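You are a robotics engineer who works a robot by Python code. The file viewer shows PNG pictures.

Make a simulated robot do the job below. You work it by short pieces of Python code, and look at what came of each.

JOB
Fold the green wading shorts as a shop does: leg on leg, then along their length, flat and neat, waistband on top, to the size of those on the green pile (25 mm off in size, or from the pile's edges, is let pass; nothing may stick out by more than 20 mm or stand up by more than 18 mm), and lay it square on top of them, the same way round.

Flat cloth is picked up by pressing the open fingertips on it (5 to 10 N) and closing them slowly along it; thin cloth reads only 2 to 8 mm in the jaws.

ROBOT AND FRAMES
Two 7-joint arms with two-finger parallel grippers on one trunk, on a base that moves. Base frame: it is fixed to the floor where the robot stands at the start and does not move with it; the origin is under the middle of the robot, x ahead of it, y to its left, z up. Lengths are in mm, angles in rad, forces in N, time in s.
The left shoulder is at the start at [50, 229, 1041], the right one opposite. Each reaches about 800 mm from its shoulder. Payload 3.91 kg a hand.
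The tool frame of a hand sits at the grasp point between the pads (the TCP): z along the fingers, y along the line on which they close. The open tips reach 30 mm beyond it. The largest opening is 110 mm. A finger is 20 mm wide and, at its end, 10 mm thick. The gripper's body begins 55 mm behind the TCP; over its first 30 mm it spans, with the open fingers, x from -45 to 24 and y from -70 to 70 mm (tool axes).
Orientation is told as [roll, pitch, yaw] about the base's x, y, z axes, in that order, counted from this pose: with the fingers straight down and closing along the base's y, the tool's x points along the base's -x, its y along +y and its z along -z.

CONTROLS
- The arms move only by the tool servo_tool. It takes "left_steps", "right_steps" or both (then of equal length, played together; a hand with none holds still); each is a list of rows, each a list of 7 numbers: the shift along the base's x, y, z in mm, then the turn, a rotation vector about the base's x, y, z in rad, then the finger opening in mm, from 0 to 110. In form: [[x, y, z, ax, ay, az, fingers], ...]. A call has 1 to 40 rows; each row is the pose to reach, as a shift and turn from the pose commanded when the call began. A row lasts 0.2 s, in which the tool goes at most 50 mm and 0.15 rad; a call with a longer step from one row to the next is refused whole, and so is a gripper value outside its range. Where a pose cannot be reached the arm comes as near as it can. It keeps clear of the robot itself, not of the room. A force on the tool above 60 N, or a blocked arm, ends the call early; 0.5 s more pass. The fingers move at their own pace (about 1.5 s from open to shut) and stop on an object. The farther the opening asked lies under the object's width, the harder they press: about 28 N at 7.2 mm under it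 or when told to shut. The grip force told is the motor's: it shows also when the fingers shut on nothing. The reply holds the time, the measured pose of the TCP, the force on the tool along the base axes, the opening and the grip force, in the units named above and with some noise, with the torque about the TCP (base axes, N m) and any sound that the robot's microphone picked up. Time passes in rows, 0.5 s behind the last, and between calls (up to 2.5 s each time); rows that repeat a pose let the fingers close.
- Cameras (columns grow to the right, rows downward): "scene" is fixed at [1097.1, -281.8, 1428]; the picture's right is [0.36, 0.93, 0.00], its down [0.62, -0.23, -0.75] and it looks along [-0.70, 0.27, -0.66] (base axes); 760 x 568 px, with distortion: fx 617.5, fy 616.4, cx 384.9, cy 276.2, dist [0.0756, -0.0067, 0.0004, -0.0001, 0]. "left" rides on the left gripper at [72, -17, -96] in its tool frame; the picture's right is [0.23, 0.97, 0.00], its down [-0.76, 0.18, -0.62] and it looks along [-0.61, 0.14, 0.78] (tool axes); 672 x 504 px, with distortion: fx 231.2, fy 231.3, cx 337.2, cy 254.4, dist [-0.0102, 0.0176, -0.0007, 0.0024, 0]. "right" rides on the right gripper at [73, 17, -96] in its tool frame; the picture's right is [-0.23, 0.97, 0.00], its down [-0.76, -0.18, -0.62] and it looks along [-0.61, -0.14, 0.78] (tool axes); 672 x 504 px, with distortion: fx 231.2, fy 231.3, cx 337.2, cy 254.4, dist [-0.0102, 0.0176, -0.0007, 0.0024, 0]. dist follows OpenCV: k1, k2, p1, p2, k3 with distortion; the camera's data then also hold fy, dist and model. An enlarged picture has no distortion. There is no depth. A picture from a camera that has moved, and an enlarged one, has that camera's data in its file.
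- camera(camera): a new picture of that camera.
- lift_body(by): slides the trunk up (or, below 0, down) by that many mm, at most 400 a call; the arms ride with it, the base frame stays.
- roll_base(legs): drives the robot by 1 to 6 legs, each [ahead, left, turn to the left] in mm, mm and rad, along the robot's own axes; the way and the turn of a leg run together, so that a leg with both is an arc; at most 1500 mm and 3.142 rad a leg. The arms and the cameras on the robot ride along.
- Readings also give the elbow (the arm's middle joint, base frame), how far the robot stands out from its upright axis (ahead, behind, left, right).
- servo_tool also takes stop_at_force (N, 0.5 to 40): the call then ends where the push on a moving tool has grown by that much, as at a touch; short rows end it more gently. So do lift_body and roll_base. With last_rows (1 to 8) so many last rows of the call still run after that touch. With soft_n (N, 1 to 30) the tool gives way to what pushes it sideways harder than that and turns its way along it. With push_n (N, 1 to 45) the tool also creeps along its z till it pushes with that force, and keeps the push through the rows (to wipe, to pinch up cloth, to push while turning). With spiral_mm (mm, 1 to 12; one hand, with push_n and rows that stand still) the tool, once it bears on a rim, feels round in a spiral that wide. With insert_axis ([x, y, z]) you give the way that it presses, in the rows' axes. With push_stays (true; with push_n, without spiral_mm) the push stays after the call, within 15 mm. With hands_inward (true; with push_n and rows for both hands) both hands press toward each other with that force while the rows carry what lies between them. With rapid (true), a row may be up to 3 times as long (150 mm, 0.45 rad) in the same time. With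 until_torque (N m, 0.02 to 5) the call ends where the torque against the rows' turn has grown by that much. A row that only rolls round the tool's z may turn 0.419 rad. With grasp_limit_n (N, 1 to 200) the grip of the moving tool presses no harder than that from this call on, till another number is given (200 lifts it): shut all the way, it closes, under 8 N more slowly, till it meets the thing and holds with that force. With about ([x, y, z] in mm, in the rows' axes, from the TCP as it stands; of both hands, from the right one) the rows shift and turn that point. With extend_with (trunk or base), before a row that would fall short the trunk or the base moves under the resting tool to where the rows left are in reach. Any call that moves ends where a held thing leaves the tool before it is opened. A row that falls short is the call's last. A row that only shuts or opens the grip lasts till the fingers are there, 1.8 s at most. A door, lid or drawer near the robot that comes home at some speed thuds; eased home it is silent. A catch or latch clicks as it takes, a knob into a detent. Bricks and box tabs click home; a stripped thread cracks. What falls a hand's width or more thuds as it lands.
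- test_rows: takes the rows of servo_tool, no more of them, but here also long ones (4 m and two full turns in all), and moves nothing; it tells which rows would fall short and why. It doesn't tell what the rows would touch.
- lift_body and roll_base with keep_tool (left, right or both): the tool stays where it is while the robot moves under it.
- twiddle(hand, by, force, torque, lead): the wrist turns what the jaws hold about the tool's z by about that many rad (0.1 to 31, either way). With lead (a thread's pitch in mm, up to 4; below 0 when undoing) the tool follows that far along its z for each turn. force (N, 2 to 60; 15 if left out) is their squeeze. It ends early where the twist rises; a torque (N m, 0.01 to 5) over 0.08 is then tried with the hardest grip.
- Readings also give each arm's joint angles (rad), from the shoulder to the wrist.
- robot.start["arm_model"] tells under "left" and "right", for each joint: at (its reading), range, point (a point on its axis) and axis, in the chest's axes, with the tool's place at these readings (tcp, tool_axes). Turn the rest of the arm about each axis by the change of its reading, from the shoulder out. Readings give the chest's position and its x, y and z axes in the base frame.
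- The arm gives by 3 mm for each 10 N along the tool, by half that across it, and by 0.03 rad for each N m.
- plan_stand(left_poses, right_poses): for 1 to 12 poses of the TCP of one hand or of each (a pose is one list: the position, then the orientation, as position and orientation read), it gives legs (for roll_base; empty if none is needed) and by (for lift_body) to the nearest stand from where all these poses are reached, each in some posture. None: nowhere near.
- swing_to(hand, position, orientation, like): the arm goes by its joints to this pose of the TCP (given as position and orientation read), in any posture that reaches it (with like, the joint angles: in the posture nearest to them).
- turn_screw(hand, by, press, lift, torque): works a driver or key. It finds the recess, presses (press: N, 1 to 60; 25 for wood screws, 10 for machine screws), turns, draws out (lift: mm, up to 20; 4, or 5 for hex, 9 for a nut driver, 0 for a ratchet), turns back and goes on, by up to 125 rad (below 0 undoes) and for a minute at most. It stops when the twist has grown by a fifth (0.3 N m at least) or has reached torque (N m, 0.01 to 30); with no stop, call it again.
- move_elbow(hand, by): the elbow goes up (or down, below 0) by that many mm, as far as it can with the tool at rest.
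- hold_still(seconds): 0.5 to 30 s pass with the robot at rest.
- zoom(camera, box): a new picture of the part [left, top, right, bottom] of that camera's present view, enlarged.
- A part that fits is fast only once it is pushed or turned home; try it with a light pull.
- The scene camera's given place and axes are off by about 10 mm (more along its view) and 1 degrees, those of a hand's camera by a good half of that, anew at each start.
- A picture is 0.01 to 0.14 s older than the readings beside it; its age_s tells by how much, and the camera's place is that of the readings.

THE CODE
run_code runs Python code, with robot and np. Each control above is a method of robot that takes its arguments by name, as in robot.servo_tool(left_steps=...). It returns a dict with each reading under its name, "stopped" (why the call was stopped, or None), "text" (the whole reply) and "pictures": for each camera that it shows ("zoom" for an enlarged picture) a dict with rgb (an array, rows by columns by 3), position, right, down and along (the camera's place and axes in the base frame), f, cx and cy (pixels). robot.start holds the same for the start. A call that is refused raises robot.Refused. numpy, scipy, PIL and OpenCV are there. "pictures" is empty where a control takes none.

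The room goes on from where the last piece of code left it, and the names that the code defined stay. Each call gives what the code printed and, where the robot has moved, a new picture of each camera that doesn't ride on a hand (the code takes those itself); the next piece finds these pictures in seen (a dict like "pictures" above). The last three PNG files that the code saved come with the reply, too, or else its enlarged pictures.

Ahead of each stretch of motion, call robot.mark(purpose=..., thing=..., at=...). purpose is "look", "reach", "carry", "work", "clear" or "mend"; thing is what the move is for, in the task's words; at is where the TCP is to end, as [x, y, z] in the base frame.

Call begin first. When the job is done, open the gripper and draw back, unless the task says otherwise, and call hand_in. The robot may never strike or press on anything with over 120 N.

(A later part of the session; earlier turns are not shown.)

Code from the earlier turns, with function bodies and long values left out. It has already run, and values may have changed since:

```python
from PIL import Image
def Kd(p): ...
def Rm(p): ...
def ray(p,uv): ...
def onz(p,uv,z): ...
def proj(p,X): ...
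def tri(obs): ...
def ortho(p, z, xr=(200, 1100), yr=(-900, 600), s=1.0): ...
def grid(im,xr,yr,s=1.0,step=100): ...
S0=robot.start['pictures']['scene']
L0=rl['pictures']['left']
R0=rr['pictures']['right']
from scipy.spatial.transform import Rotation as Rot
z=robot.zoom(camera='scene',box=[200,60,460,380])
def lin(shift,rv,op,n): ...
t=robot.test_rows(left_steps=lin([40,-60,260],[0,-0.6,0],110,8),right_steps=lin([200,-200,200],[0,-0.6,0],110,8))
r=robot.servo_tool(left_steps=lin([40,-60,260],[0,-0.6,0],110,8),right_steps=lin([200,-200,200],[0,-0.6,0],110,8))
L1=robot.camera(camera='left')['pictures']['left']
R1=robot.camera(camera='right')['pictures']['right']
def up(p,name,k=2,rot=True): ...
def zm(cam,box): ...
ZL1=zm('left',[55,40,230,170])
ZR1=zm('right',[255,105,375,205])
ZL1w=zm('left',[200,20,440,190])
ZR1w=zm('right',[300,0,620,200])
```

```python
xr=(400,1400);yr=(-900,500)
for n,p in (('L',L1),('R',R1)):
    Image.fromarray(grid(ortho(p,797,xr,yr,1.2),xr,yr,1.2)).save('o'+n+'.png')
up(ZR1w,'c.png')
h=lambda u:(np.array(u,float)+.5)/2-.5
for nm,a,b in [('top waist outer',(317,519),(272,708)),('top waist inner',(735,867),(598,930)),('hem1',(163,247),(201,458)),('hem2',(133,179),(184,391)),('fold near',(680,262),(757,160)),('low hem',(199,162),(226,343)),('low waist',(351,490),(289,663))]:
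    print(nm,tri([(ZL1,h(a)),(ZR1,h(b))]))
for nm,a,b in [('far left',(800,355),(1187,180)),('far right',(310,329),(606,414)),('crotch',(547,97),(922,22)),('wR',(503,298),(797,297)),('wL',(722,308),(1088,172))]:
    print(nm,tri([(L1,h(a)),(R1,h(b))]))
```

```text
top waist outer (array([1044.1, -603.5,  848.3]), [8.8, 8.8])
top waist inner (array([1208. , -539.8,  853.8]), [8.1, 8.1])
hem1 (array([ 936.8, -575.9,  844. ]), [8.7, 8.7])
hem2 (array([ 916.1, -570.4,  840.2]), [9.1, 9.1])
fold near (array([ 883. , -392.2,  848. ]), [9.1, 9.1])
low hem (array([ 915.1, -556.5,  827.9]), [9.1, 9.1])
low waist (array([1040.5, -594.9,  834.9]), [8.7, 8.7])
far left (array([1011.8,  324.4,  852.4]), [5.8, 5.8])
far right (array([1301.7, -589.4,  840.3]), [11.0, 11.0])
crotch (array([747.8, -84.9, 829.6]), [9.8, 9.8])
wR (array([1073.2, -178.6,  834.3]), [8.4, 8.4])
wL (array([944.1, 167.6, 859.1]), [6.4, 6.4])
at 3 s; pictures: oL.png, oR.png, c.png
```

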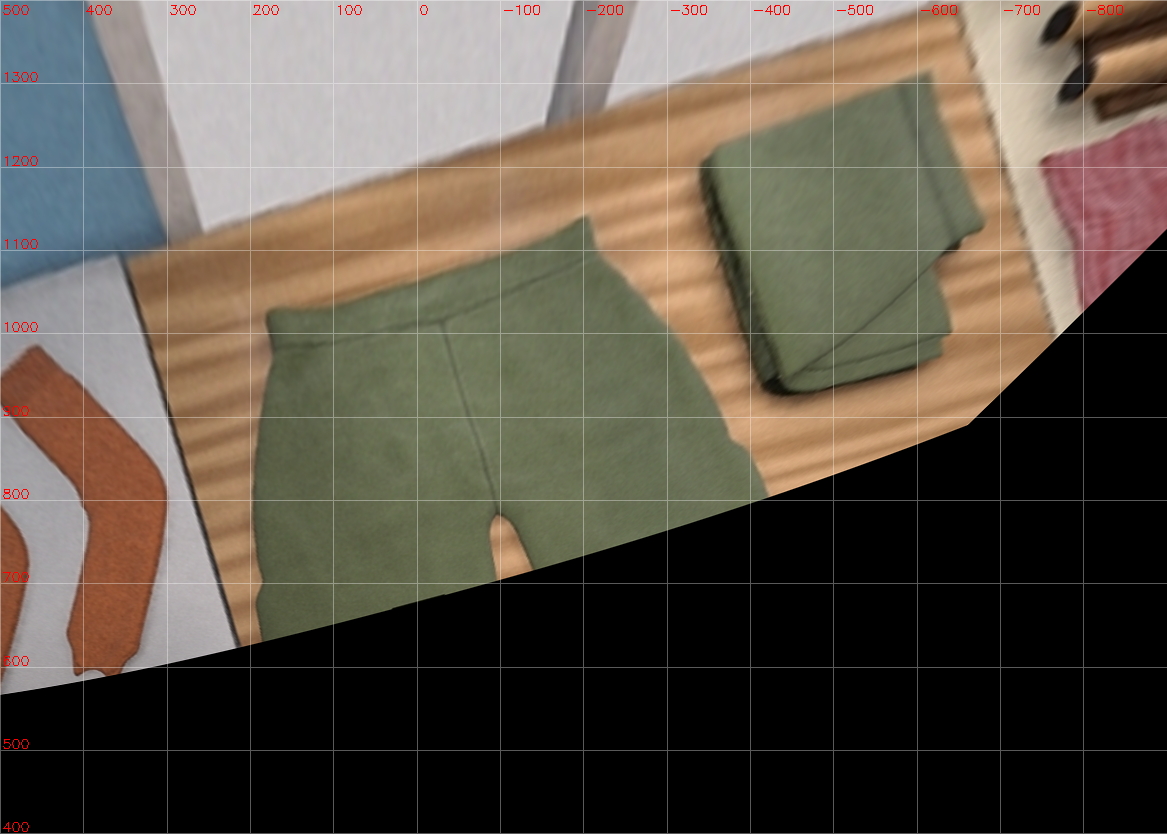

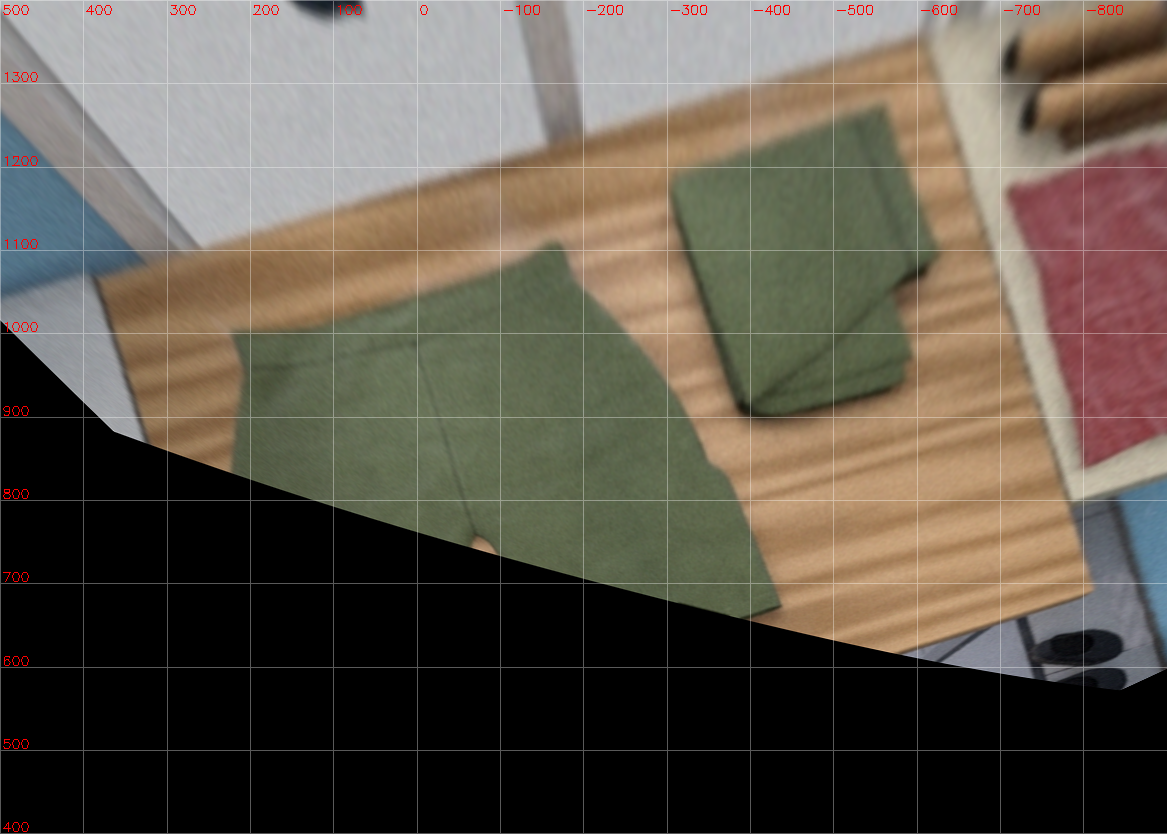

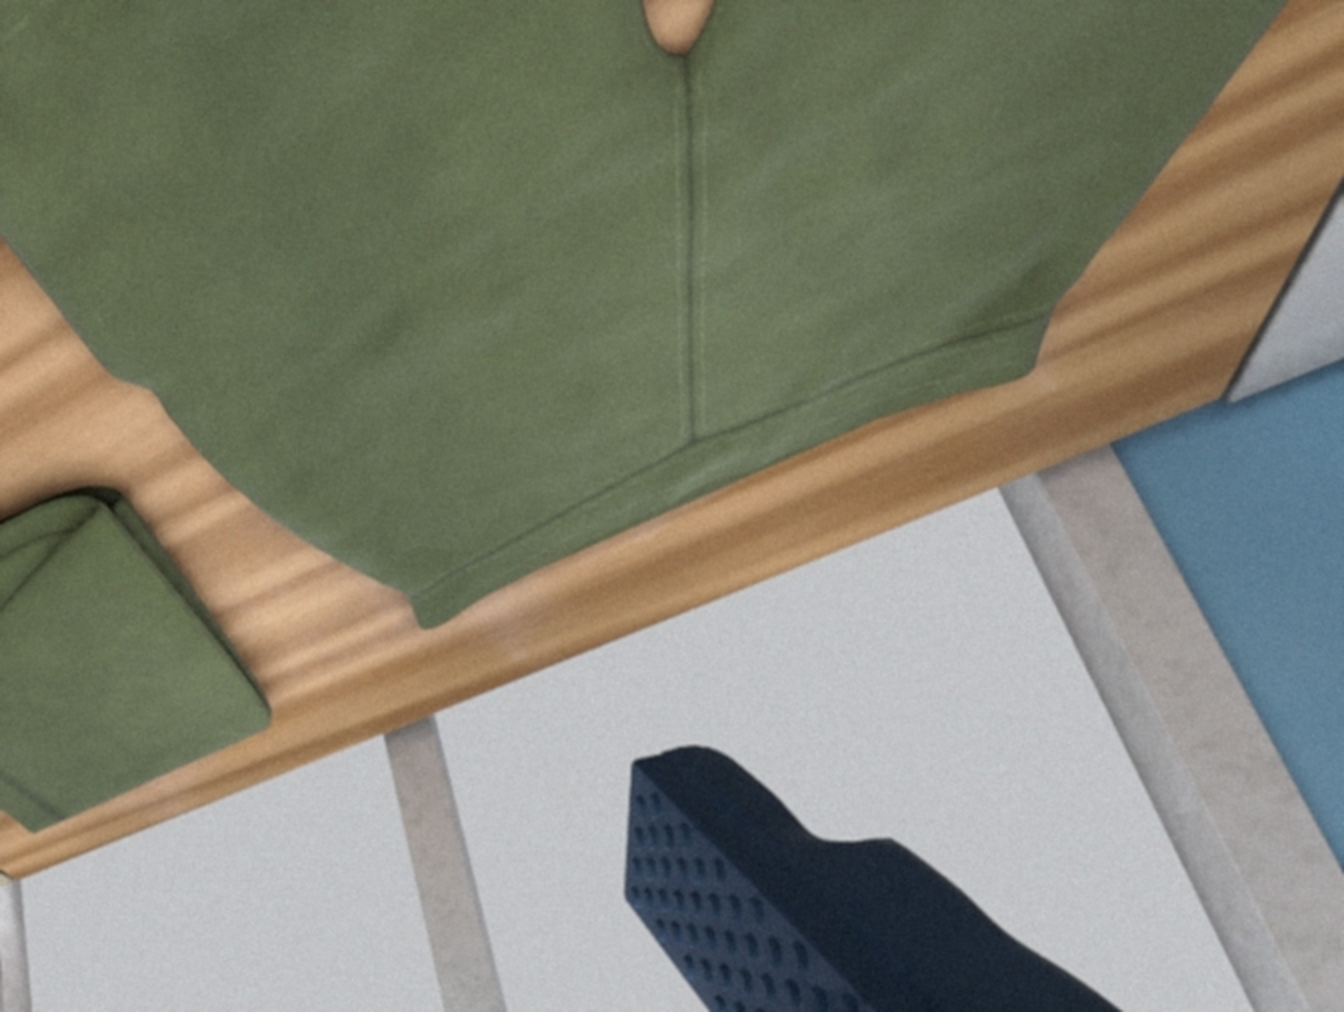

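```python
def sheet(ps,name,cols=2):
    ims=[Image.fromarray(p['rgb']) for p in ps]
    w=max(i.width for i in ims);hh=max(i.height for i in ims)
    S=Image.new('RGB',(w*cols,hh*((len(ims)+cols-1)//cols)))
    for k,i in enumerate(ims): S.paste(i,((k%cols)*w,(k//cols)*hh))
    S.save(name); return w,hh
FT=[zm('left',[190,170,302,254]),zm('left',[370,210,482,294]),zm('right',[200,200,312,284]),zm('right',[410,155,522,239])]
print(sheet(FT,'a.png'))
ZS=[zm('scene',[450,230,610,350]),zm('scene',[300,340,460,500]),zm('scene',[40,470,170,568]),zm('scene',[600,200,760,380])]
print(sheet(ZS,'b.png'))
ZZ=[zm('left',[500,0,612,84]),zm('left',[380,110,560,200]),zm('right',[90,50,202,134]),zm('right',[250,0,362,84])]
print(sheet(ZZ,'c.png'))
```

```text
(672, 506)
(760, 568)
(672, 506)
at 3 s; pictures: a.png, b.png, c.png
```

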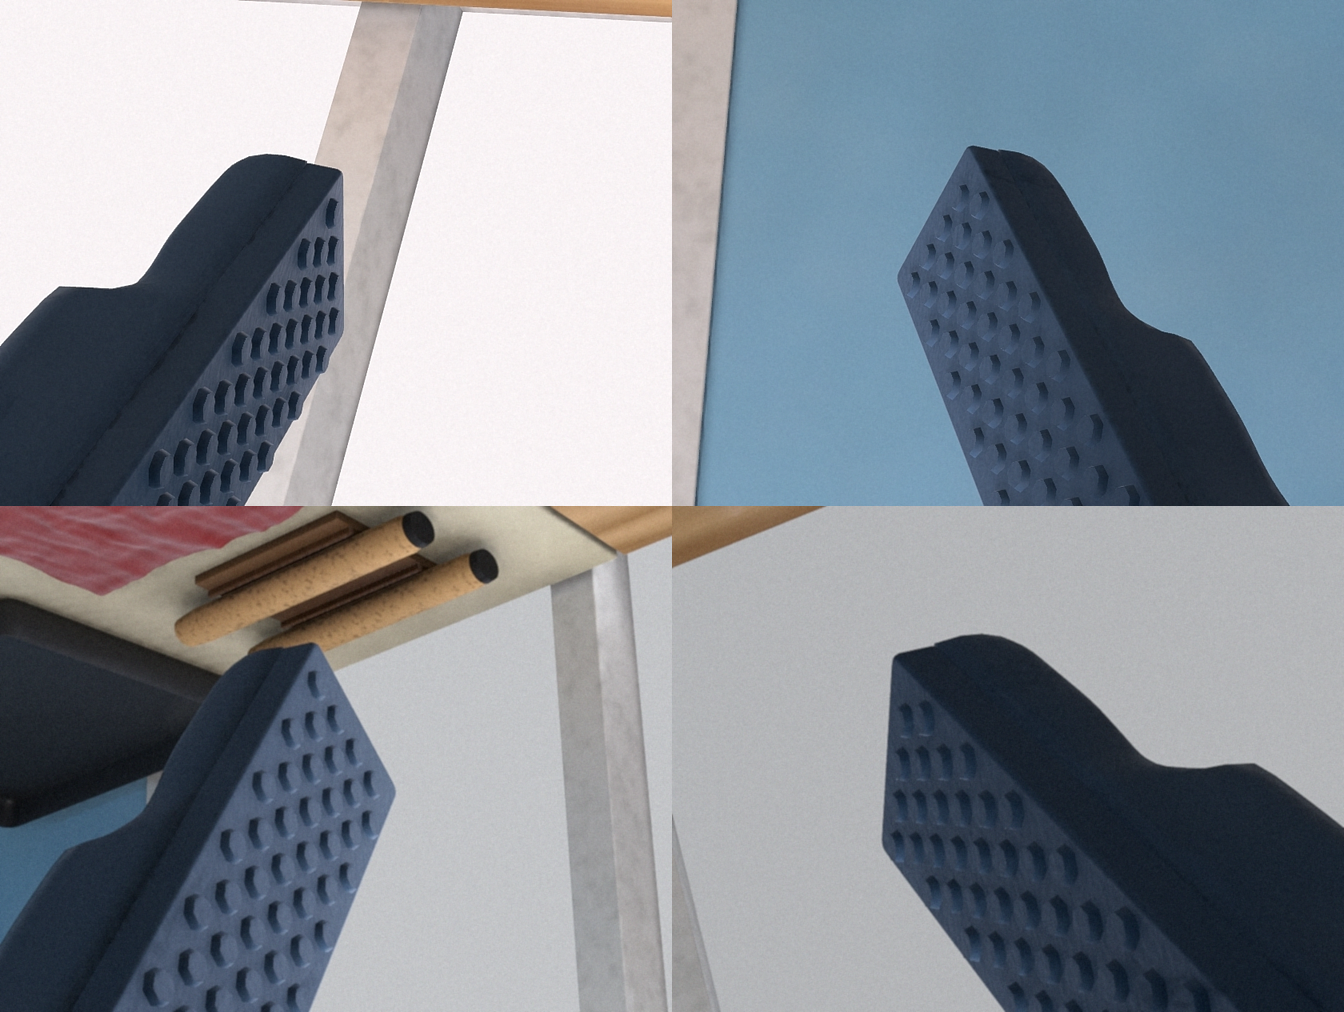

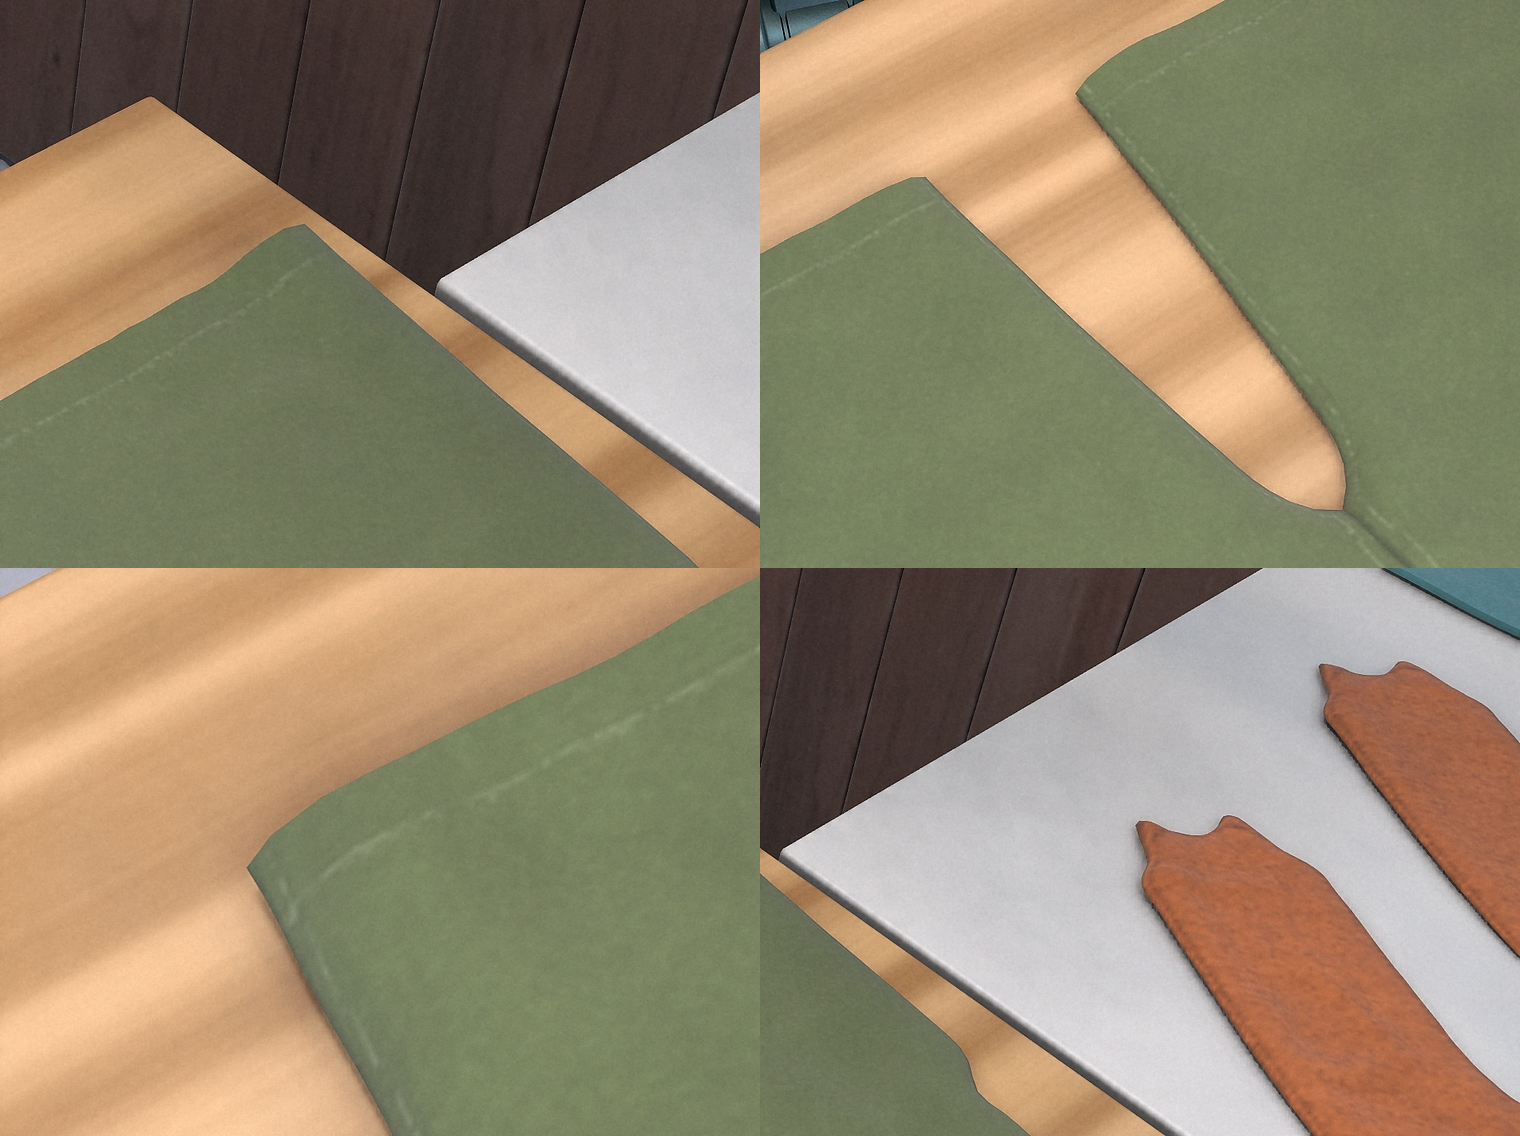

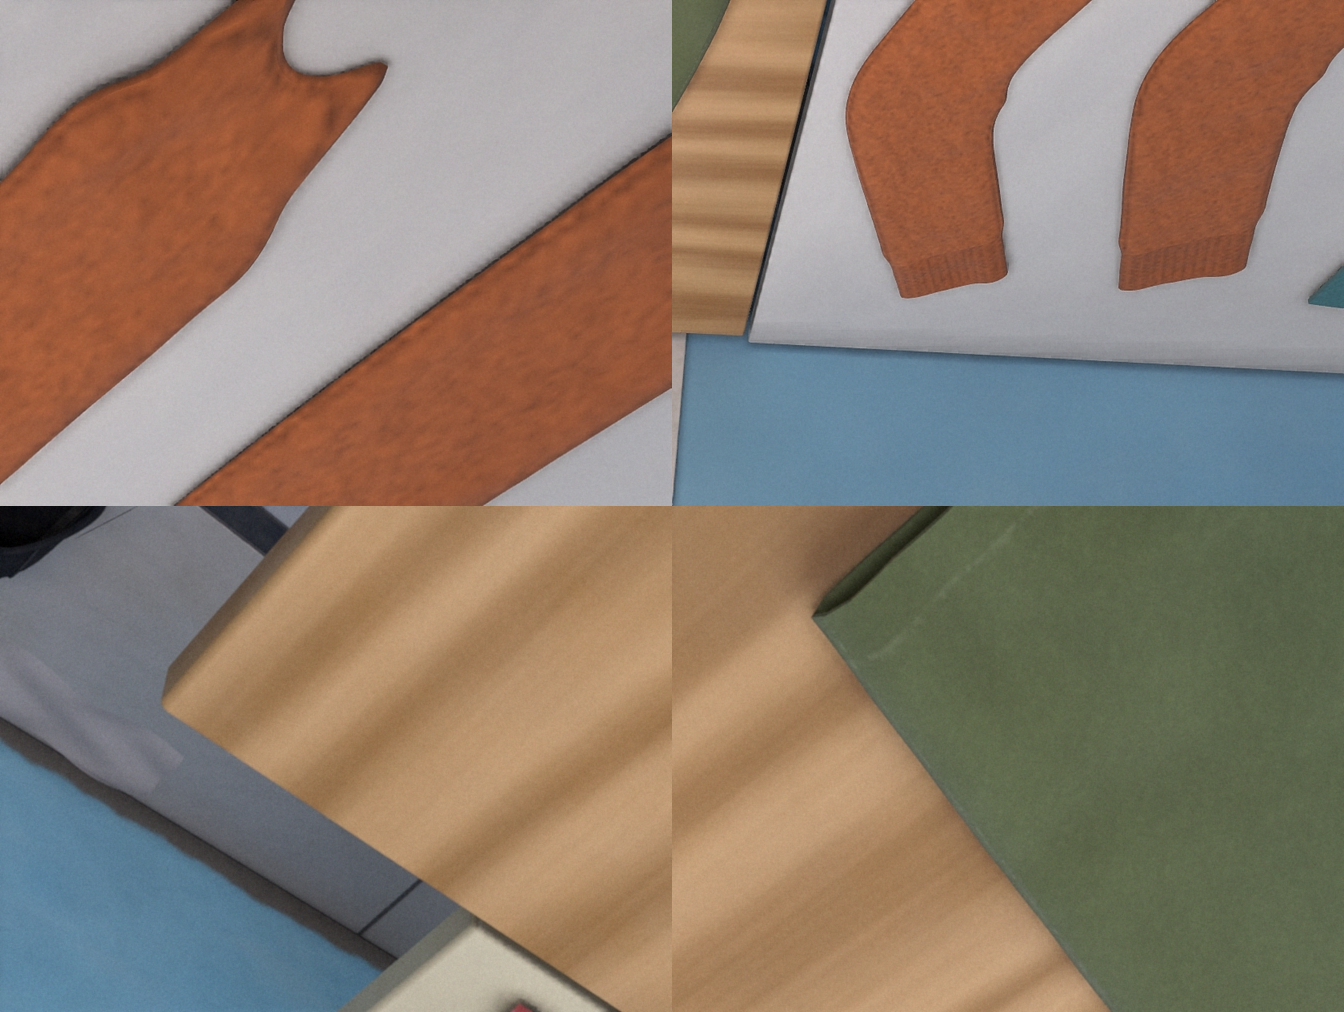

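```python
from scipy.optimize import least_squares
R_0=np.array([[-1,0,0],[0,1,0],[0,0,-1.]])
def toolR(o): return Rot.from_euler('xyz',o).as_matrix()@R_0
def camT(p,pos,o):
    Rt=toolR(o); return Rt.T@(p['position']-np.array(pos)), Rm(p)@Rt
mounts={}
for nm,hand,ps in (('L','left',[(L0,robot.start),(L1,r)]),('R','right',[(R0,robot.start),(R1,r)])):
    T=[camT(p,rd[hand+'_position'],rd[hand+'_orientation']) for p,rd in ps]
    print(nm,T)
    mounts[nm]=(np.mean([t[0] for t in T],0),Rot.from_matrix(np.array([t[1] for t in T])).mean().as_matrix())
def corr(p,c,e=None):
    q=dict(p); R=Rm(p); U,_,Vt=np.linalg.svd(R); R=U@Vt
    pos=np.array(p['position'],float)+c[:3]@R
    R2=Rot.from_rotvec(c[3:6]).as_matrix()@R
    if e is not None:
        pos=pos+e[:3]; R2=R2@Rot.from_rotvec(e[3:6]).as_matrix().T
    q['position']=pos;q['right'],q['down'],q['along']=R2
    return q
def sub(uv,k,w=672,hh=506): return (uv[0]-(k%2)*w,uv[1]-(k//2)*hh)
OB=[] # point, cam, view, pic, uv, sigma
def ob(n,cam,view,p,uv,s): OB.append((n,cam,view,p,np.array(uv,float),s))
ob('NL','S','S',ZS[0],(151,96),2);ob('NL','L','L0',L0,h((715,195)),.7);ob('NL','R','R0',R0,h((1069,261)),.8)
ob('NR','R','R0',R0,h((308,638)),1);ob('NR','R','R1',ZZ[2],sub((161,704),2),3)
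ob('FL','L','L1',ZL1w,h((1114,903)),1.5);ob('FL','R','R1',ZR1w,h((1222,399)),1.5)
ob('FR','L','L1',ZL1,h((762,956)),2.5);ob('FR','R','R1',FT[2],sub((622,555),2),4)
ob('hLo','S','S',ZS[0],(304,224),3);ob('hLo','L','L0',L0,h((696,339)),1);ob('hLo','R','R0',R0,h((1056,370)),1)
ob('hLi','S','S',ZS[1],sub((1076,93),1,760,568),3);ob('hLi','L','L0',L0,h((338,358)),1);ob('hLi','R','R0',R0,h((768,491)),1)
ob('hRi','S','S',ZS[1],sub((926,177),1,760,568),3);ob('hRi','L','L0',L0,h((255,363)),1);ob('hRi','R','R0',R0,h((717,515)),1)
ob('hRo','S','S',ZS[2],sub((247,868),2,760,568),3);ob('hRo','R','R0',R0,h((531,597)),1);ob('hRo','R','R1',ZZ[3],sub((813,615),3),3)
ob('cr','S','S',ZS[1],sub((1343,510),1,760,568),3);ob('cr','L','L1',ZL1w,h((413,187)),1.5);ob('cr','R','R1',ZR1w,h((685,54)),1.5);ob('cr','R','R0',R0,h((802,597)),1.5)
ob('seam','L','L1',ZL1w,h((555,672)),1);ob('seam','R','R1',ZR1w,h((694,441)),1)
ob('wR','L','L1',ZL1w,h((285,748)),2);ob('wR','R','R1',ZR1w,h((425,629)),2)
ob('wL','L','L1',ZL1w,h((902,777)),2);ob('wL','R','R1',ZR1w,h((1034,372)),2)
ob('s1a','S','S',ZS[3],sub((1138,822),3,760,568),2);ob('s1a','L','L0',L0,h((888,463)),1);ob('s1a','R','R0',R0,h((1289,384)),1)
ob('s1b','S','S',ZS[3],sub((1229,815),3,760,568),3);ob('s1b','L','L0',L0,h((921,482)),1);ob('s1b','L','L1',ZZ[0],(386,64),5)
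ob('s2a','S','S',ZS[3],sub((1321,664),3,760,568),2);ob('s2a','L','L0',L0,h((1111,434)),1)
ob('s2b','S','S',ZS[3],sub((1402,661),3,760,568),3);ob('s2b','L','L0',L0,h((1140,455)),1)
for nm,a,b in [('p_wo',(317,519),(272,708)),('p_wi',(735,867),(598,930)),('p_h1',(163,247),(201,458)),('p_h2',(133,179),(184,391)),('p_lh',(199,162),(226,343)),('p_lw',(351,490),(289,663))]:
    ob(nm,'L','L1',ZL1,h(a),1.2);ob(nm,'R','R1',ZR1,h(b),1.2)
ob('red','L','L1',ZL1,h((291,635)),1.5);ob('red','R','R1',ZR1,h((181,874)),1.5)
# floor tile crossings
FO=[('L',FT[0],(343,170),(1,-1)),('L',FT[0],(344,334),(-1,-1)),('L',FT[1],sub((970,145),1),(1,1)),('L',FT[1],sub((897,277),1),(-1,1)),
    ('R',FT[2],sub((316,642),2),(1,-1)),('R',FT[2],sub((396,793),2),(-1,-1)),('R',FT[3],sub((893,654),3),(1,1)),('R',FT[3],sub((882,845),3),(-1,1))]
zprior={'hLo':(5,3),'hLi':(5,3),'hRi':(5,3),'hRo':(5,3),'cr':(3,3),'seam':(6,4),'wR':(8,5),'wL':(8,5)}
def BA(OB,extra=None,verbose=True):
    views=sorted({o[2] for o in OB if o[1]!='S'})
    pts=sorted({o[0] for o in OB}-{'NL','NR','FL','FR'})
    x0=[np.zeros(18),np.zeros(6*len(views)),[415,150,0.29,1000,700,800,20,30]]
    for n in pts:
        oo=[(o[3],o[4]) for o in OB if o[0]==n]
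        x0.append(tri(oo)[0] if len(oo)>1 else onz(oo[0][0],[oo[0][1]],800)[0])
    x0=np.concatenate(x0)
    def unpack(x):
        C={'S':x[0:6],'L':x[6:12],'R':x[12:18]}
        E={v:x[18+6*i:24+6*i] for i,v in enumerate(views)}
        k=18+6*len(views); t=x[k:k+8]; k+=8
        P={n:x[k+3*i:k+3*i+3] for i,n in enumerate(pts)}
        a=np.array([np.cos(t[2]),np.sin(t[2]),0]);b=np.array([np.sin(t[2]),-np.cos(t[2]),0]);o=np.array([t[0],t[1],t[5]])
        P.update(NL=o,NR=o+b*t[3],FL=o+a*t[4],FR=o+b*t[3]+a*t[4])
        return C,E,t,P
    def res(x):
        C,E,t,P=unpack(x);out=[]
        for n,cam,v,p,uv,s in OB:
            out+=list((proj(corr(p,C[cam],E.get(v)),P[n])[0][0]-uv)/s)
        for cam,p,uv,(sx,sy) in FO:
            q=dict(p);q['position']=mounts[cam][0];q['right'],q['down'],q['along']=mounts[cam][1]
            out+=list((proj(corr(q,C[cam]),[sx*t[6]/2,sy*55,t[7]])[0][0]-uv)/4)
        out+=list(C['S']/np.array([8,8,12,.015,.015,.015]))
        for c in 'LR': out+=list(C[c]/np.array([4,4,6,.01,.01,.01]))
        for v in views: out+=list(E[v]/np.array([2.5,2.5,2.5,.004,.004,.004]))
        out+=[(t[6]-20)/1,(t[7]-30)/1]
        for n,(m,s) in zprior.items(): out.append((P[n][2]-t[5]-m)/s)
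        if extra: out+=extra(C,E,t,P)
        return np.array(out)
    sol=least_squares(res,x0,x_scale='jac',loss='soft_l1',f_scale=2)
    C,E,t,P=unpack(sol.x)
    if verbose:
        np.set_printoptions(suppress=True,precision=4,linewidth=150)
        print('cost',sol.cost);print(C);print(E);print(t)
        for n in P: print(n,P[n].round(1))
        rr_=res(sol.x)
        print([(o[0],o[2],rr_[2*i:2*i+2].round(1)) for i,o in enumerate(OB) if np.abs(rr_[2*i:2*i+2]).max()>1.5])
        print(rr_[2*len(OB):2*len(OB)+16].round(1))
        cov=np.linalg.inv(sol.jac.T@sol.jac);k=18+6*len(views);print('sd',np.sqrt(np.diag(cov))[k:k+8])
    return C,E,t,P
C,E,tb,P=BA(OB)
```

```text
L [(array([ 73.17850233, -17.82350374, -96.39657417]), array([[ 2.25564910e-01,  9.74177797e-01,  1.75531660e-04],
       [-7.62559881e-01,  1.76584557e-01, -6.22306301e-01],
       [-6.06349606e-01,  1.40245560e-01,  7.82786809e-01]])), (array([ 72.92429031, -17.36396606, -96.89370757]), array([[ 0.22646099,  0.97396846,  0.00417067],
       [-0.76165155,  0.17974518, -0.62255898],
       [-0.60707052,  0.13783952,  0.7825913 ]]))]
R [(array([ 73.305739  ,  18.0356301 , -95.62967466]), array([[-0.22916002,  0.97337788,  0.0017553 ],
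       [-0.76135404, -0.17815525, -0.6234863 ],
       [-0.60648142, -0.14410307,  0.78189905]])), (array([ 73.2764216 ,  17.88453205, -96.08475192]), array([[-0.22831796,  0.97361195,  0.00270897],
       [-0.76143124, -0.17692511, -0.62374641],
       [-0.60676836, -0.14441118,  0.78164483]]))]
cost 17.107369002345273
{'S': array([ 3.7254,  5.5091,  4.7544, -0.0133,  0.0026,  0.0084]), 'L': array([ 2.303 , -2.7374, -3.7686, -0.0083, -0.0028, -0.0032]), 'R': array([-3.6587,  2.0827, 11.0524,  0.0008,  0.0148,  0.0001])}
{'L0': array([-2.2242,  0.0509,  0.731 ,  0.0027,  0.0017, -0.0002]), 'L1': array([-1.0087,  0.0822, -0.5724,  0.001 ,  0.0001, -0.0029]), 'R0': array([ 1.2093,  0.4854,  1.0745,  0.0011, -0.0015, -0.0008]), 'R1': array([ 1.6281, -0.8961, -0.6959, -0.0068,  0.0015,  0.0001])}
[ 403.7905  150.7776    0.2907 1026.2799  702.2714  793.7252   19.1366   29.8077]
cr [767.3 -90.6 796.3]
hLi [ 577.6 -113.5  797.4]
hLo [493.9 159.5 803.7]
hRi [ 597.3 -176.7  798.8]
hRo [ 679.1 -452.8  801. ]
p_h1 [ 960.4 -607.4  812.9]
p_h2 [ 939.  -601.7  808.7]
p_lh [ 938.3 -587.3  795.4]
p_lw [1071.1 -629.7  800.9]
p_wi [1251.  -574.9  817.7]
p_wo [1074.6 -638.5  815.4]
red [1177.  -726.6  798.6]
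s1a [566.1 367.1 795.4]
s1b [578.4 410.4 796.6]
s2a [493.6 544.4 795.6]
s2b [506.4 587.6 795.3]
seam [989.3 -24.6 803. ]
wL [997.6 183.3 806.5]
wR [1113.3 -193.9  800.4]
NL [403.8 150.8 793.7]
NR [ 698.  -832.4  793.7]
FL [1076.6  352.1  793.7]
FR [1370.8 -631.1  793.7]
[]
[-0.1  0.5  0.1  0.2 -0.2 -0.7  0.2 -0.1 -0.3 -0.3  0.1 -0.6 -0.1  0.1  0.2  0.8]
sd [2.1695 2.5176 0.0037 7.868  6.2563 4.1867 0.3248 0.9612]
at 3 s; pictures: none, as the robot has not moved
```

```python
TH=tb[2]; O=np.array([tb[0],tb[1],0]); ZT=tb[5]
RT=Rot.from_euler('z',TH).as_matrix()
def T2B(X): return np.array(X,float)@RT.T+O
def B2T(X): return (np.array(X,float)-O)@RT
def inT(p):
    q=dict(p);q['position']=B2T(p['position'])
    for k in('right','down','along'): q[k]=np.array(p[k])@RT
    return q
for n in P: print(n,B2T(P[n]).round(0))
def cp(p,cam,view=None): return inT(corr(p,C[cam],E.get(view)))
ur=(-50,750);vr=(-1100,100)
a=ortho(cp(L1,'L','L1'),ZT+4,ur,vr,1); b=ortho(cp(S0,'S'),ZT+4,ur,vr,1); c=ortho(cp(R1,'R','R1'),ZT+4,ur,vr,1)
m=a.copy(); k=(m.sum(2)==0); m[k]=c[k]; k=b.sum(2)>0; m[k]=b[k]
Image.fromarray(grid(m,ur,vr,1,50)).save('a.png')
ur2=(280,700);vr2=(-1030,-600)
a=grid(ortho(cp(ZL1,'L','L1'),ZT+21,ur2,vr2,.6),ur2,vr2,.6,50);b=grid(ortho(cp(ZR1,'R','R1'),ZT+21,ur2,vr2,.6),ur2,vr2,.6,50)
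Image.fromarray(np.hstack([a,b])).save('b.png')
print('robot',B2T([0,0,0]))
```

```text
cr [ 279. -335.  796.]
hLi [  91. -303.  797.]
hLo [ 89. -17. 804.]
hRi [  91. -369.  799.]
hRo [  91. -657.  801.]
p_h1 [ 316. -886.  813.]
p_h2 [ 297. -874.  809.]
p_lh [ 301. -860.  795.]
p_lw [ 416. -939.  801.]
p_wi [ 604. -938.  818.]
p_wo [ 416. -948.  815.]
red [  489. -1062.   799.]
s1a [217. 161. 795.]
s1b [242. 199. 797.]
s2a [199. 351. 796.]
s2b [223. 389. 795.]
seam [ 511. -336.  803.]
wL [ 578. -139.  807.]
wR [ 581. -534.  800.]
NL [  0.   0. 794.]
NR [   -0. -1026.   794.]
FL [702.   0. 794.]
FR [  702. -1026.   794.]
robot [-430.0663  -28.6985    0.    ]
at 3 s; pictures: a.png, b.png
```

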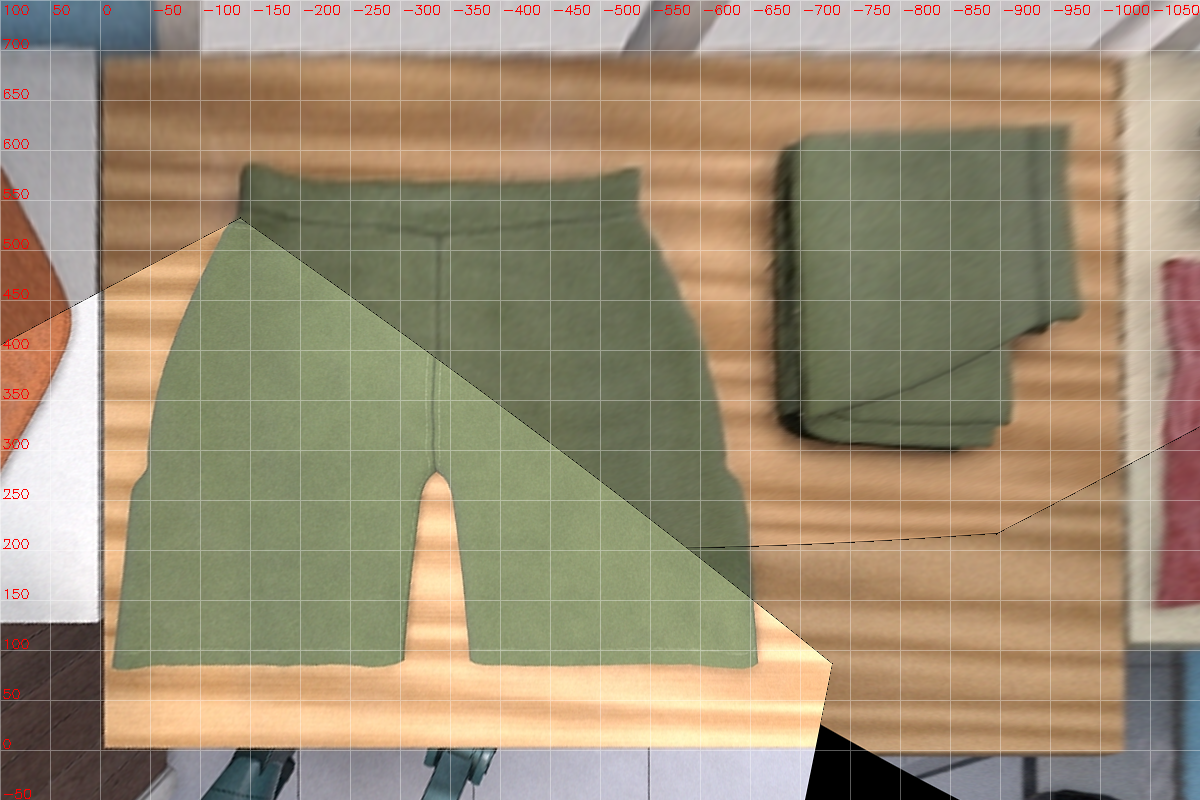

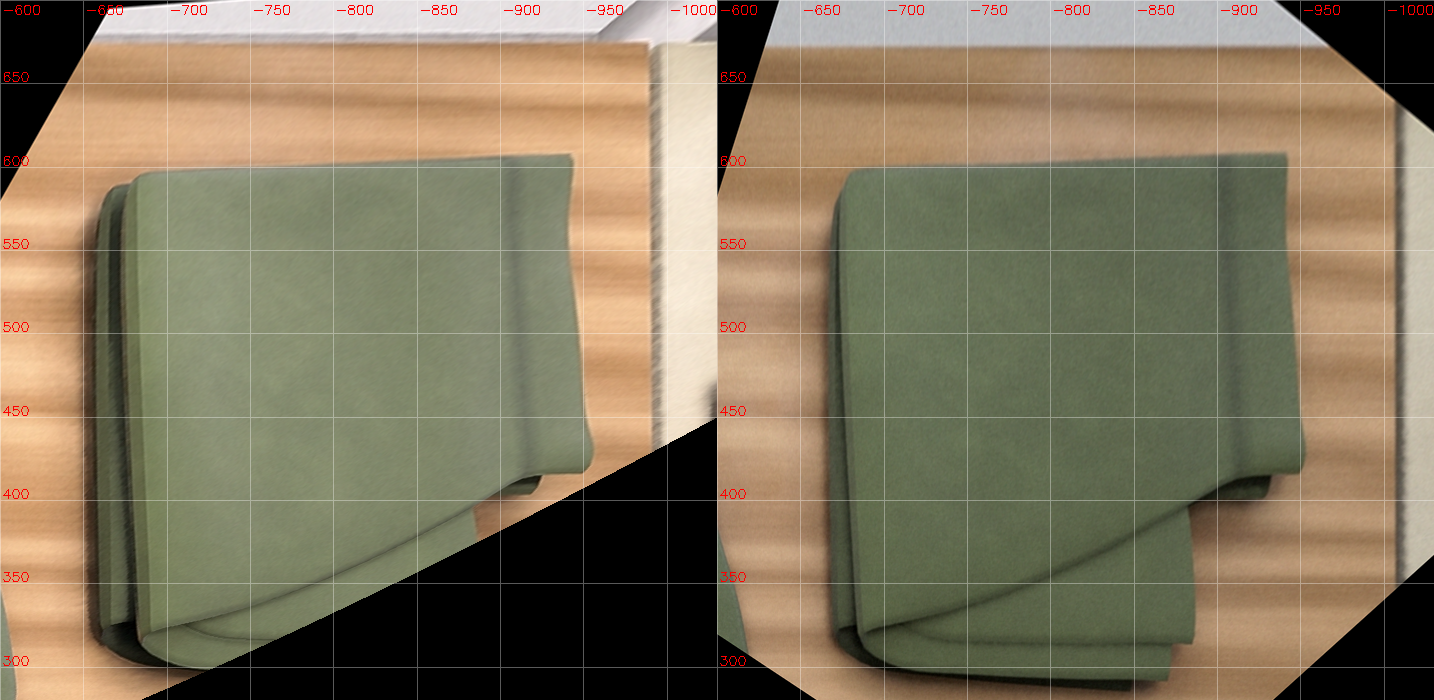

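```python
import time
Zb=zm('scene',[200,60,460,380]); up(Zb,'a.png')
Zc=corr(Zb,C['S'])
def ony(p,uv,y):
    v=ray(p,uv); o=np.array(p['position'],float)
    return (o+v*((y-o[1])/v[:,1])[:,None]).round(0)
print('plate front',ony(Zc,[(365,183),(367,193),(362,228),(360,255),(408,100),(405,20)],0))
print('bolts',onz(Zc,[(262,184),(456,150)],780),onz(Zc,[(262,184),(456,150)],800),onz(Zc,[(262,184),(456,150)],820))
for u,v in [(480,-300),(520,-300),(560,-300),(600,-300),(640,-300),(520,-700),(560,-700),(600,-700)]:
    X=T2B([u,v,830])
    for hand in('left','right'):
        q=robot.plan_stand(**{hand+'_poses':[[*X,0,0,TH]]})
        if q['legs']:
            l=np.array(q['legs']);print(u,v,hand,q['legs'],q['by'],B2T([l[0,0],l[0,1],0]).round(0))
        else: print(u,v,hand,q['legs'])
```

```text
plate front [[ -21.    0.  752.]
 [ -15.    0.  742.]
 [ -53.    0.  670.]
 [ -75.    0.  616.]
 [ 169.    0.  946.]
 [ 169.    0. 1023.]]
bolts [[ -11.5089 -121.8572  780.    ]
 [ -10.8686  110.8403  780.    ]] [[  23.1392 -126.7418  800.    ]
 [  23.7596   98.6921  800.    ]] [[  57.7873 -131.6264  820.    ]
 [  58.3877   86.5439  820.    ]]
480 -300 left [[300.0, -225.0, 0.0], [0.0, 0.0, -0.524]] -100.0 [-207. -330.    0.]
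480 -300 right [[300.0, -225.0, 0.0], [0.0, 0.0, 1.571]] 0.0 [-207. -330.    0.]
520 -300 left [[300.0, -225.0, 0.0], [0.0, 0.0, -1.047]] 0.0 [-207. -330.    0.]
520 -300 right [[300.0, -225.0, 0.0], [0.0, 0.0, 1.571]] 0.0 [-207. -330.    0.]
560 -300 left [[300.0, -225.0, 0.0], [0.0, 0.0, -1.047]] 0.0 [-207. -330.    0.]
560 -300 right [[300.0, -225.0, 0.0], [0.0, 0.0, 1.571]] 0.0 [-207. -330.    0.]
600 -300 left [[300.0, -225.0, 0.0], [0.0, 0.0, -1.047]] 0.0 [-207. -330.    0.]
600 -300 right [[300.0, -225.0, 0.0], [0.0, 0.0, 1.571]] 0.0 [-207. -330.    0.]
640 -300 left None
640 -300 right None
520 -700 left [[375.0, -450.0, 0.0], [0.0, 0.0, -1.047]] -100.0 [-200. -567.    0.]
520 -700 right [[375.0, -450.0, 0.0], [0.0, 0.0, 1.571]] -100.0 [-200. -567.    0.]
560 -700 left [[375.0, -450.0, 0.0], [0.0, 0.0, -1.047]] -100.0 [-200. -567.    0.]
560 -700 right [[375.0, -450.0, 0.0], [0.0, 0.0, 1.571]] -100.0 [-200. -567.    0.]
600 -700 left None
600 -700 right None
at 3 s; pictures: scene, a.png
```

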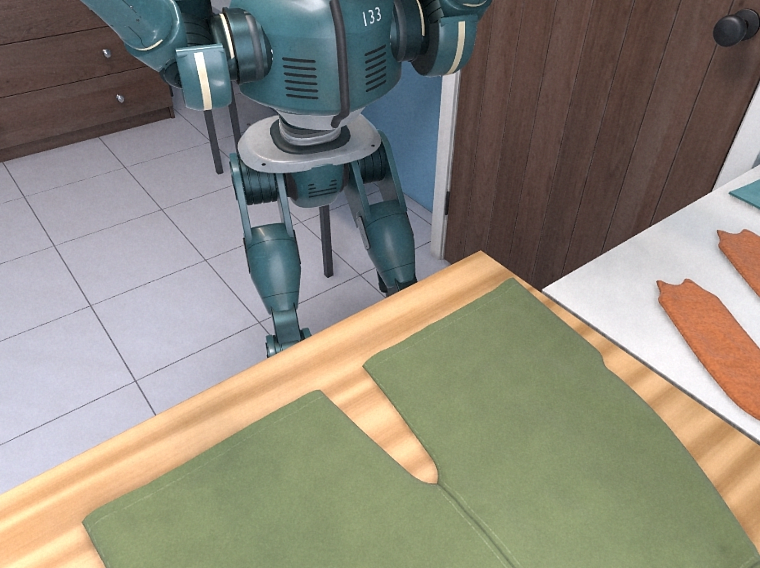

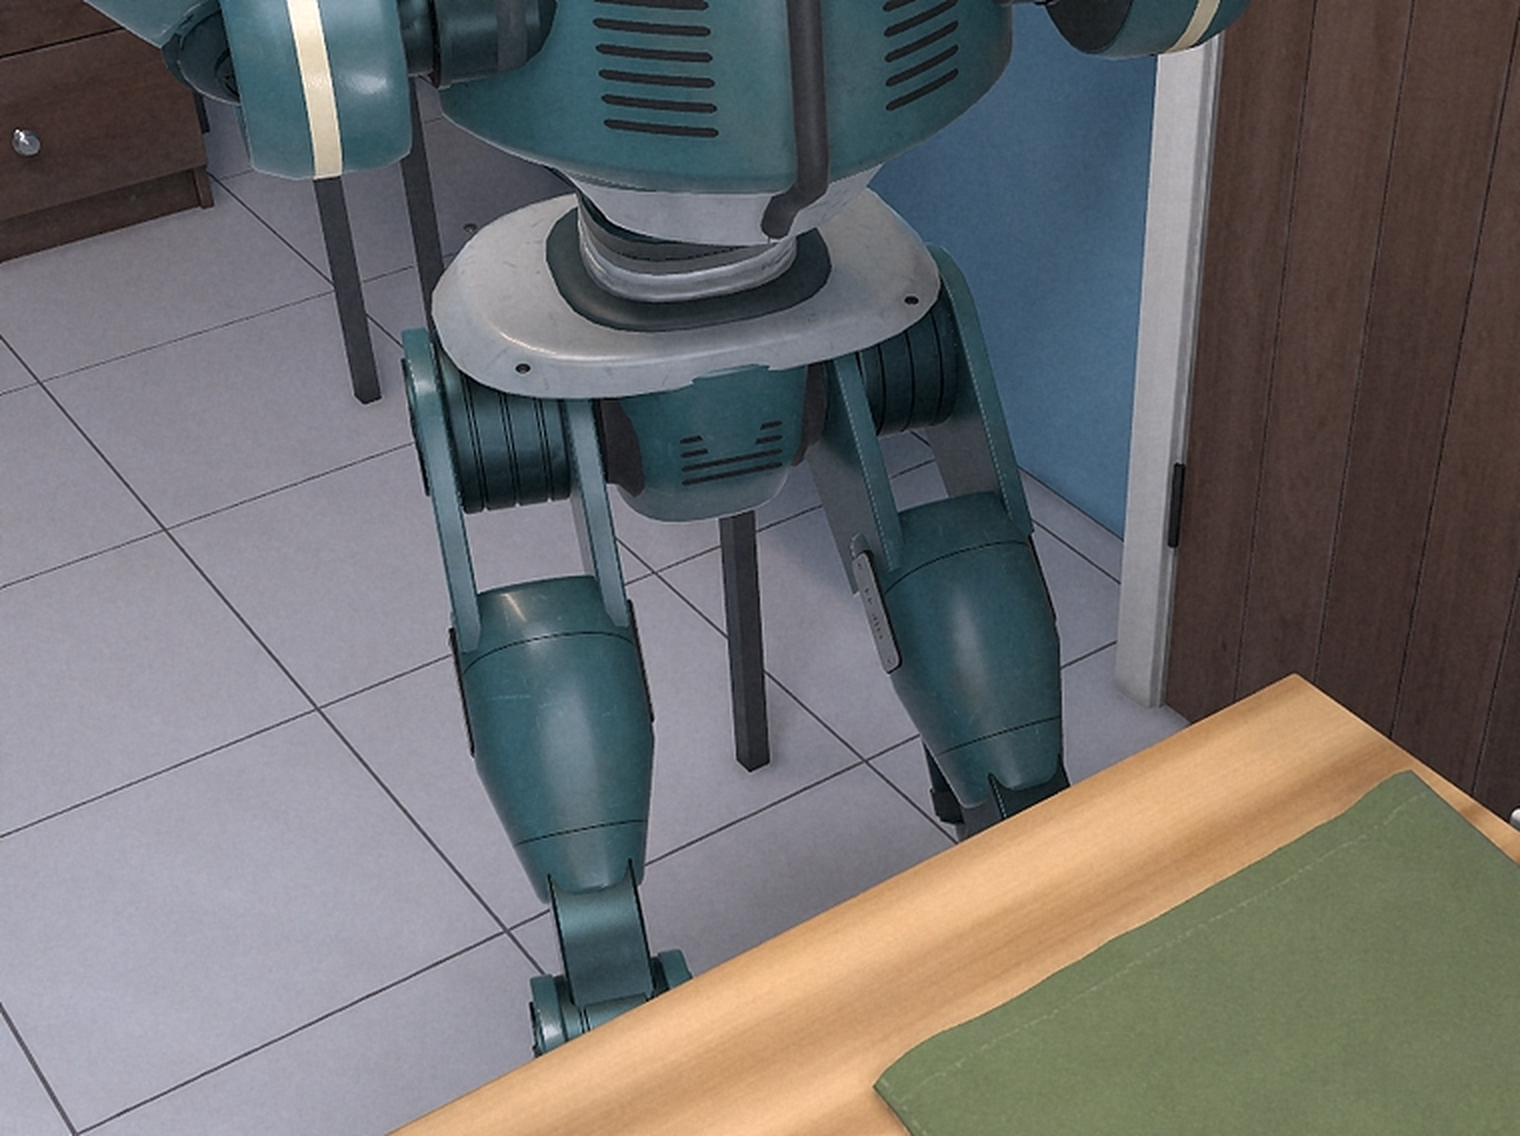

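```python
R0c=corr(R0,C['R'],E['R0']); S0c=corr(S0,C['S'])
im=Image.fromarray(R0['rgb'][0:90,270:500]).resize((1380,540),Image.LANCZOS);im.save('a.png')
for y in(-90,-115,-140): print(y,ony(R0c,[h((665,105)),h((655,55)),h((655,5))],y),ony(Zc,[h((610,1003)),h((590,890)),h((550,640)),h((500,450))],y))
for y in(90,115,140): print(y,ony(R0c,[h((868,35))],y),ony(Zc,[h((1010,790)),h((960,545)),h((905,380))],y))
for z_ in(740,760,780): print(z_,onz(Zc,[h((432,305)),h((942,275)),h((640,395)),h((860,358)),h((405,335)),h((965,255))],z_).round(0))
print(onz(R0c,[h((815,212)),h((497,412))],0), B2T(onz(R0c,[h((815,212)),h((497,412))],0)))
```

```text
-90 [[   460.    -90.   5518.]
 [   666.    -90.   5100.]
 [ 20899.    -90. 133911.]] [[-254.  -90.    7.]
 [-279.  -90.  122.]
 [-305.  -90.  370.]
 [-438.  -90.  465.]]
-115 [[  359.  -115.  3439.]
 [  465.  -115.  3223.]
 [10905.  -115. 69688.]] [[ -75. -115.  195.]
 [ -96. -115.  294.]
 [-119. -115.  509.]
 [-234. -115.  592.]]
-140 [[ 257. -140. 1359.]
 [ 264. -140. 1346.]
 [ 911. -140. 5465.]] [[ 105. -140.  383.]
 [  87. -140.  466.]
 [  68. -140.  649.]
 [ -30. -140.  719.]]
90 [[213.  90. 458.]] [[211.  90. 583.]
 [127.  90. 699.]
 [ 34.  90. 755.]]
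115 [[209. 115. 376.]] [[151. 115. 526.]
 [ 61. 115. 650.]
 [-38. 115. 710.]]
140 [[205. 140. 293.]] [[  91.  140.  469.]
 [  -5.  140.  601.]
 [-110.  140.  665.]]
740 [[-177. -150.  740.]
 [-105.  164.  740.]
 [ -27.  -54.  740.]
 [ -24.   81.  740.]
 [-145. -173.  740.]
 [-126.  188.  740.]]
760 [[-140. -154.  760.]
 [ -70.  151.  760.]
 [   6.  -61.  760.]
 [   9.   71.  760.]
 [-109. -176.  760.]
 [ -90.  174.  760.]]
780 [[-102. -158.  780.]
 [ -34.  138.  780.]
 [  39.  -68.  780.]
 [  42.   60.  780.]
 [ -72. -179.  780.]
 [ -54.  160.  780.]]
[[ 442.5672  125.0827    0.    ]
 [ 723.7429 -795.1018    0.    ]] [[  29.7836  -35.7323    0.    ]
 [  35.3773 -997.9007    0.    ]]
at 3 s; pictures: a.png
```

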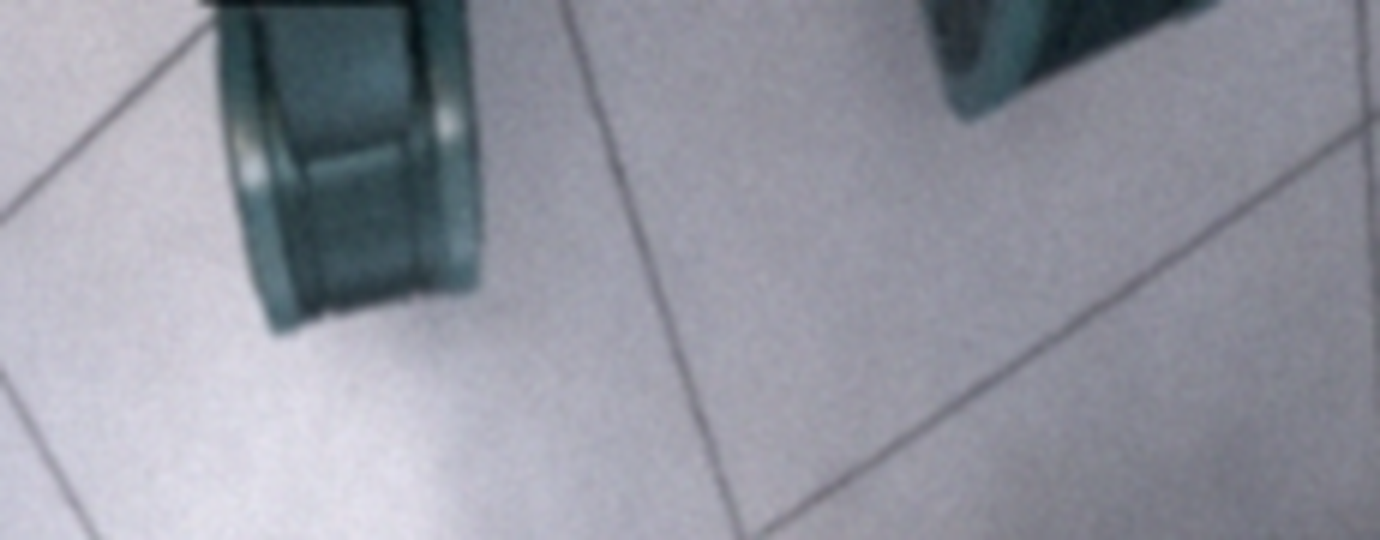

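```python
def PT(u,v,z,o=(0,0,0)): return [*T2B([u,v,z]),o[0],o[1],o[2]+TH]
for vc in(-350,-420,-500,-570):
  for ul,ur_ in[(430,430),(470,470),(500,500),(530,530),(560,560),(540,380),(570,340),(600,340)]:
    q=robot.plan_stand(left_poses=[PT(ul,vc+200,830)],right_poses=[PT(ur_,vc-200,830)])
    if q['legs']:
        l=np.array(q['legs']);print(vc,ul,ur_,'turn',round(np.degrees(l[:,2].sum()-TH)),q['by'],B2T([l[0,0],l[0,1],0]).round(0))
    else: print(vc,ul,ur_,q['legs'])
```

```text
-350 430 430 turn -2 0.0 [-135. -352.    0.]
-350 470 470 turn -2 0.0 [-135. -352.    0.]
-350 500 500 None
-350 530 530 None
-350 560 560 None
-350 540 380 None
-350 570 340 None
-350 600 340 None
-420 430 430 turn -2 0.0 [-135. -352.    0.]
-420 470 470 turn -2 0.0 [-135. -352.    0.]
-420 500 500 None
-420 530 530 None
-420 560 560 None
-420 540 380 None
-420 570 340 None
-420 600 340 None
-500 430 430 turn -2 0.0 [-128. -589.    0.]
-500 470 470 turn -2 0.0 [-128. -589.    0.]
-500 500 500 None
-500 530 530 None
-500 560 560 None
-500 540 380 None
-500 570 340 None
-500 600 340 None
-570 430 430 turn -2 0.0 [-128. -589.    0.]
-570 470 470 turn -2 0.0 [-128. -589.    0.]
-570 500 500 None
-570 530 530 None
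-570 560 560 None
-570 540 380 None
-570 570 340 None
-570 600 340 None
at 3 s; pictures: scene
```

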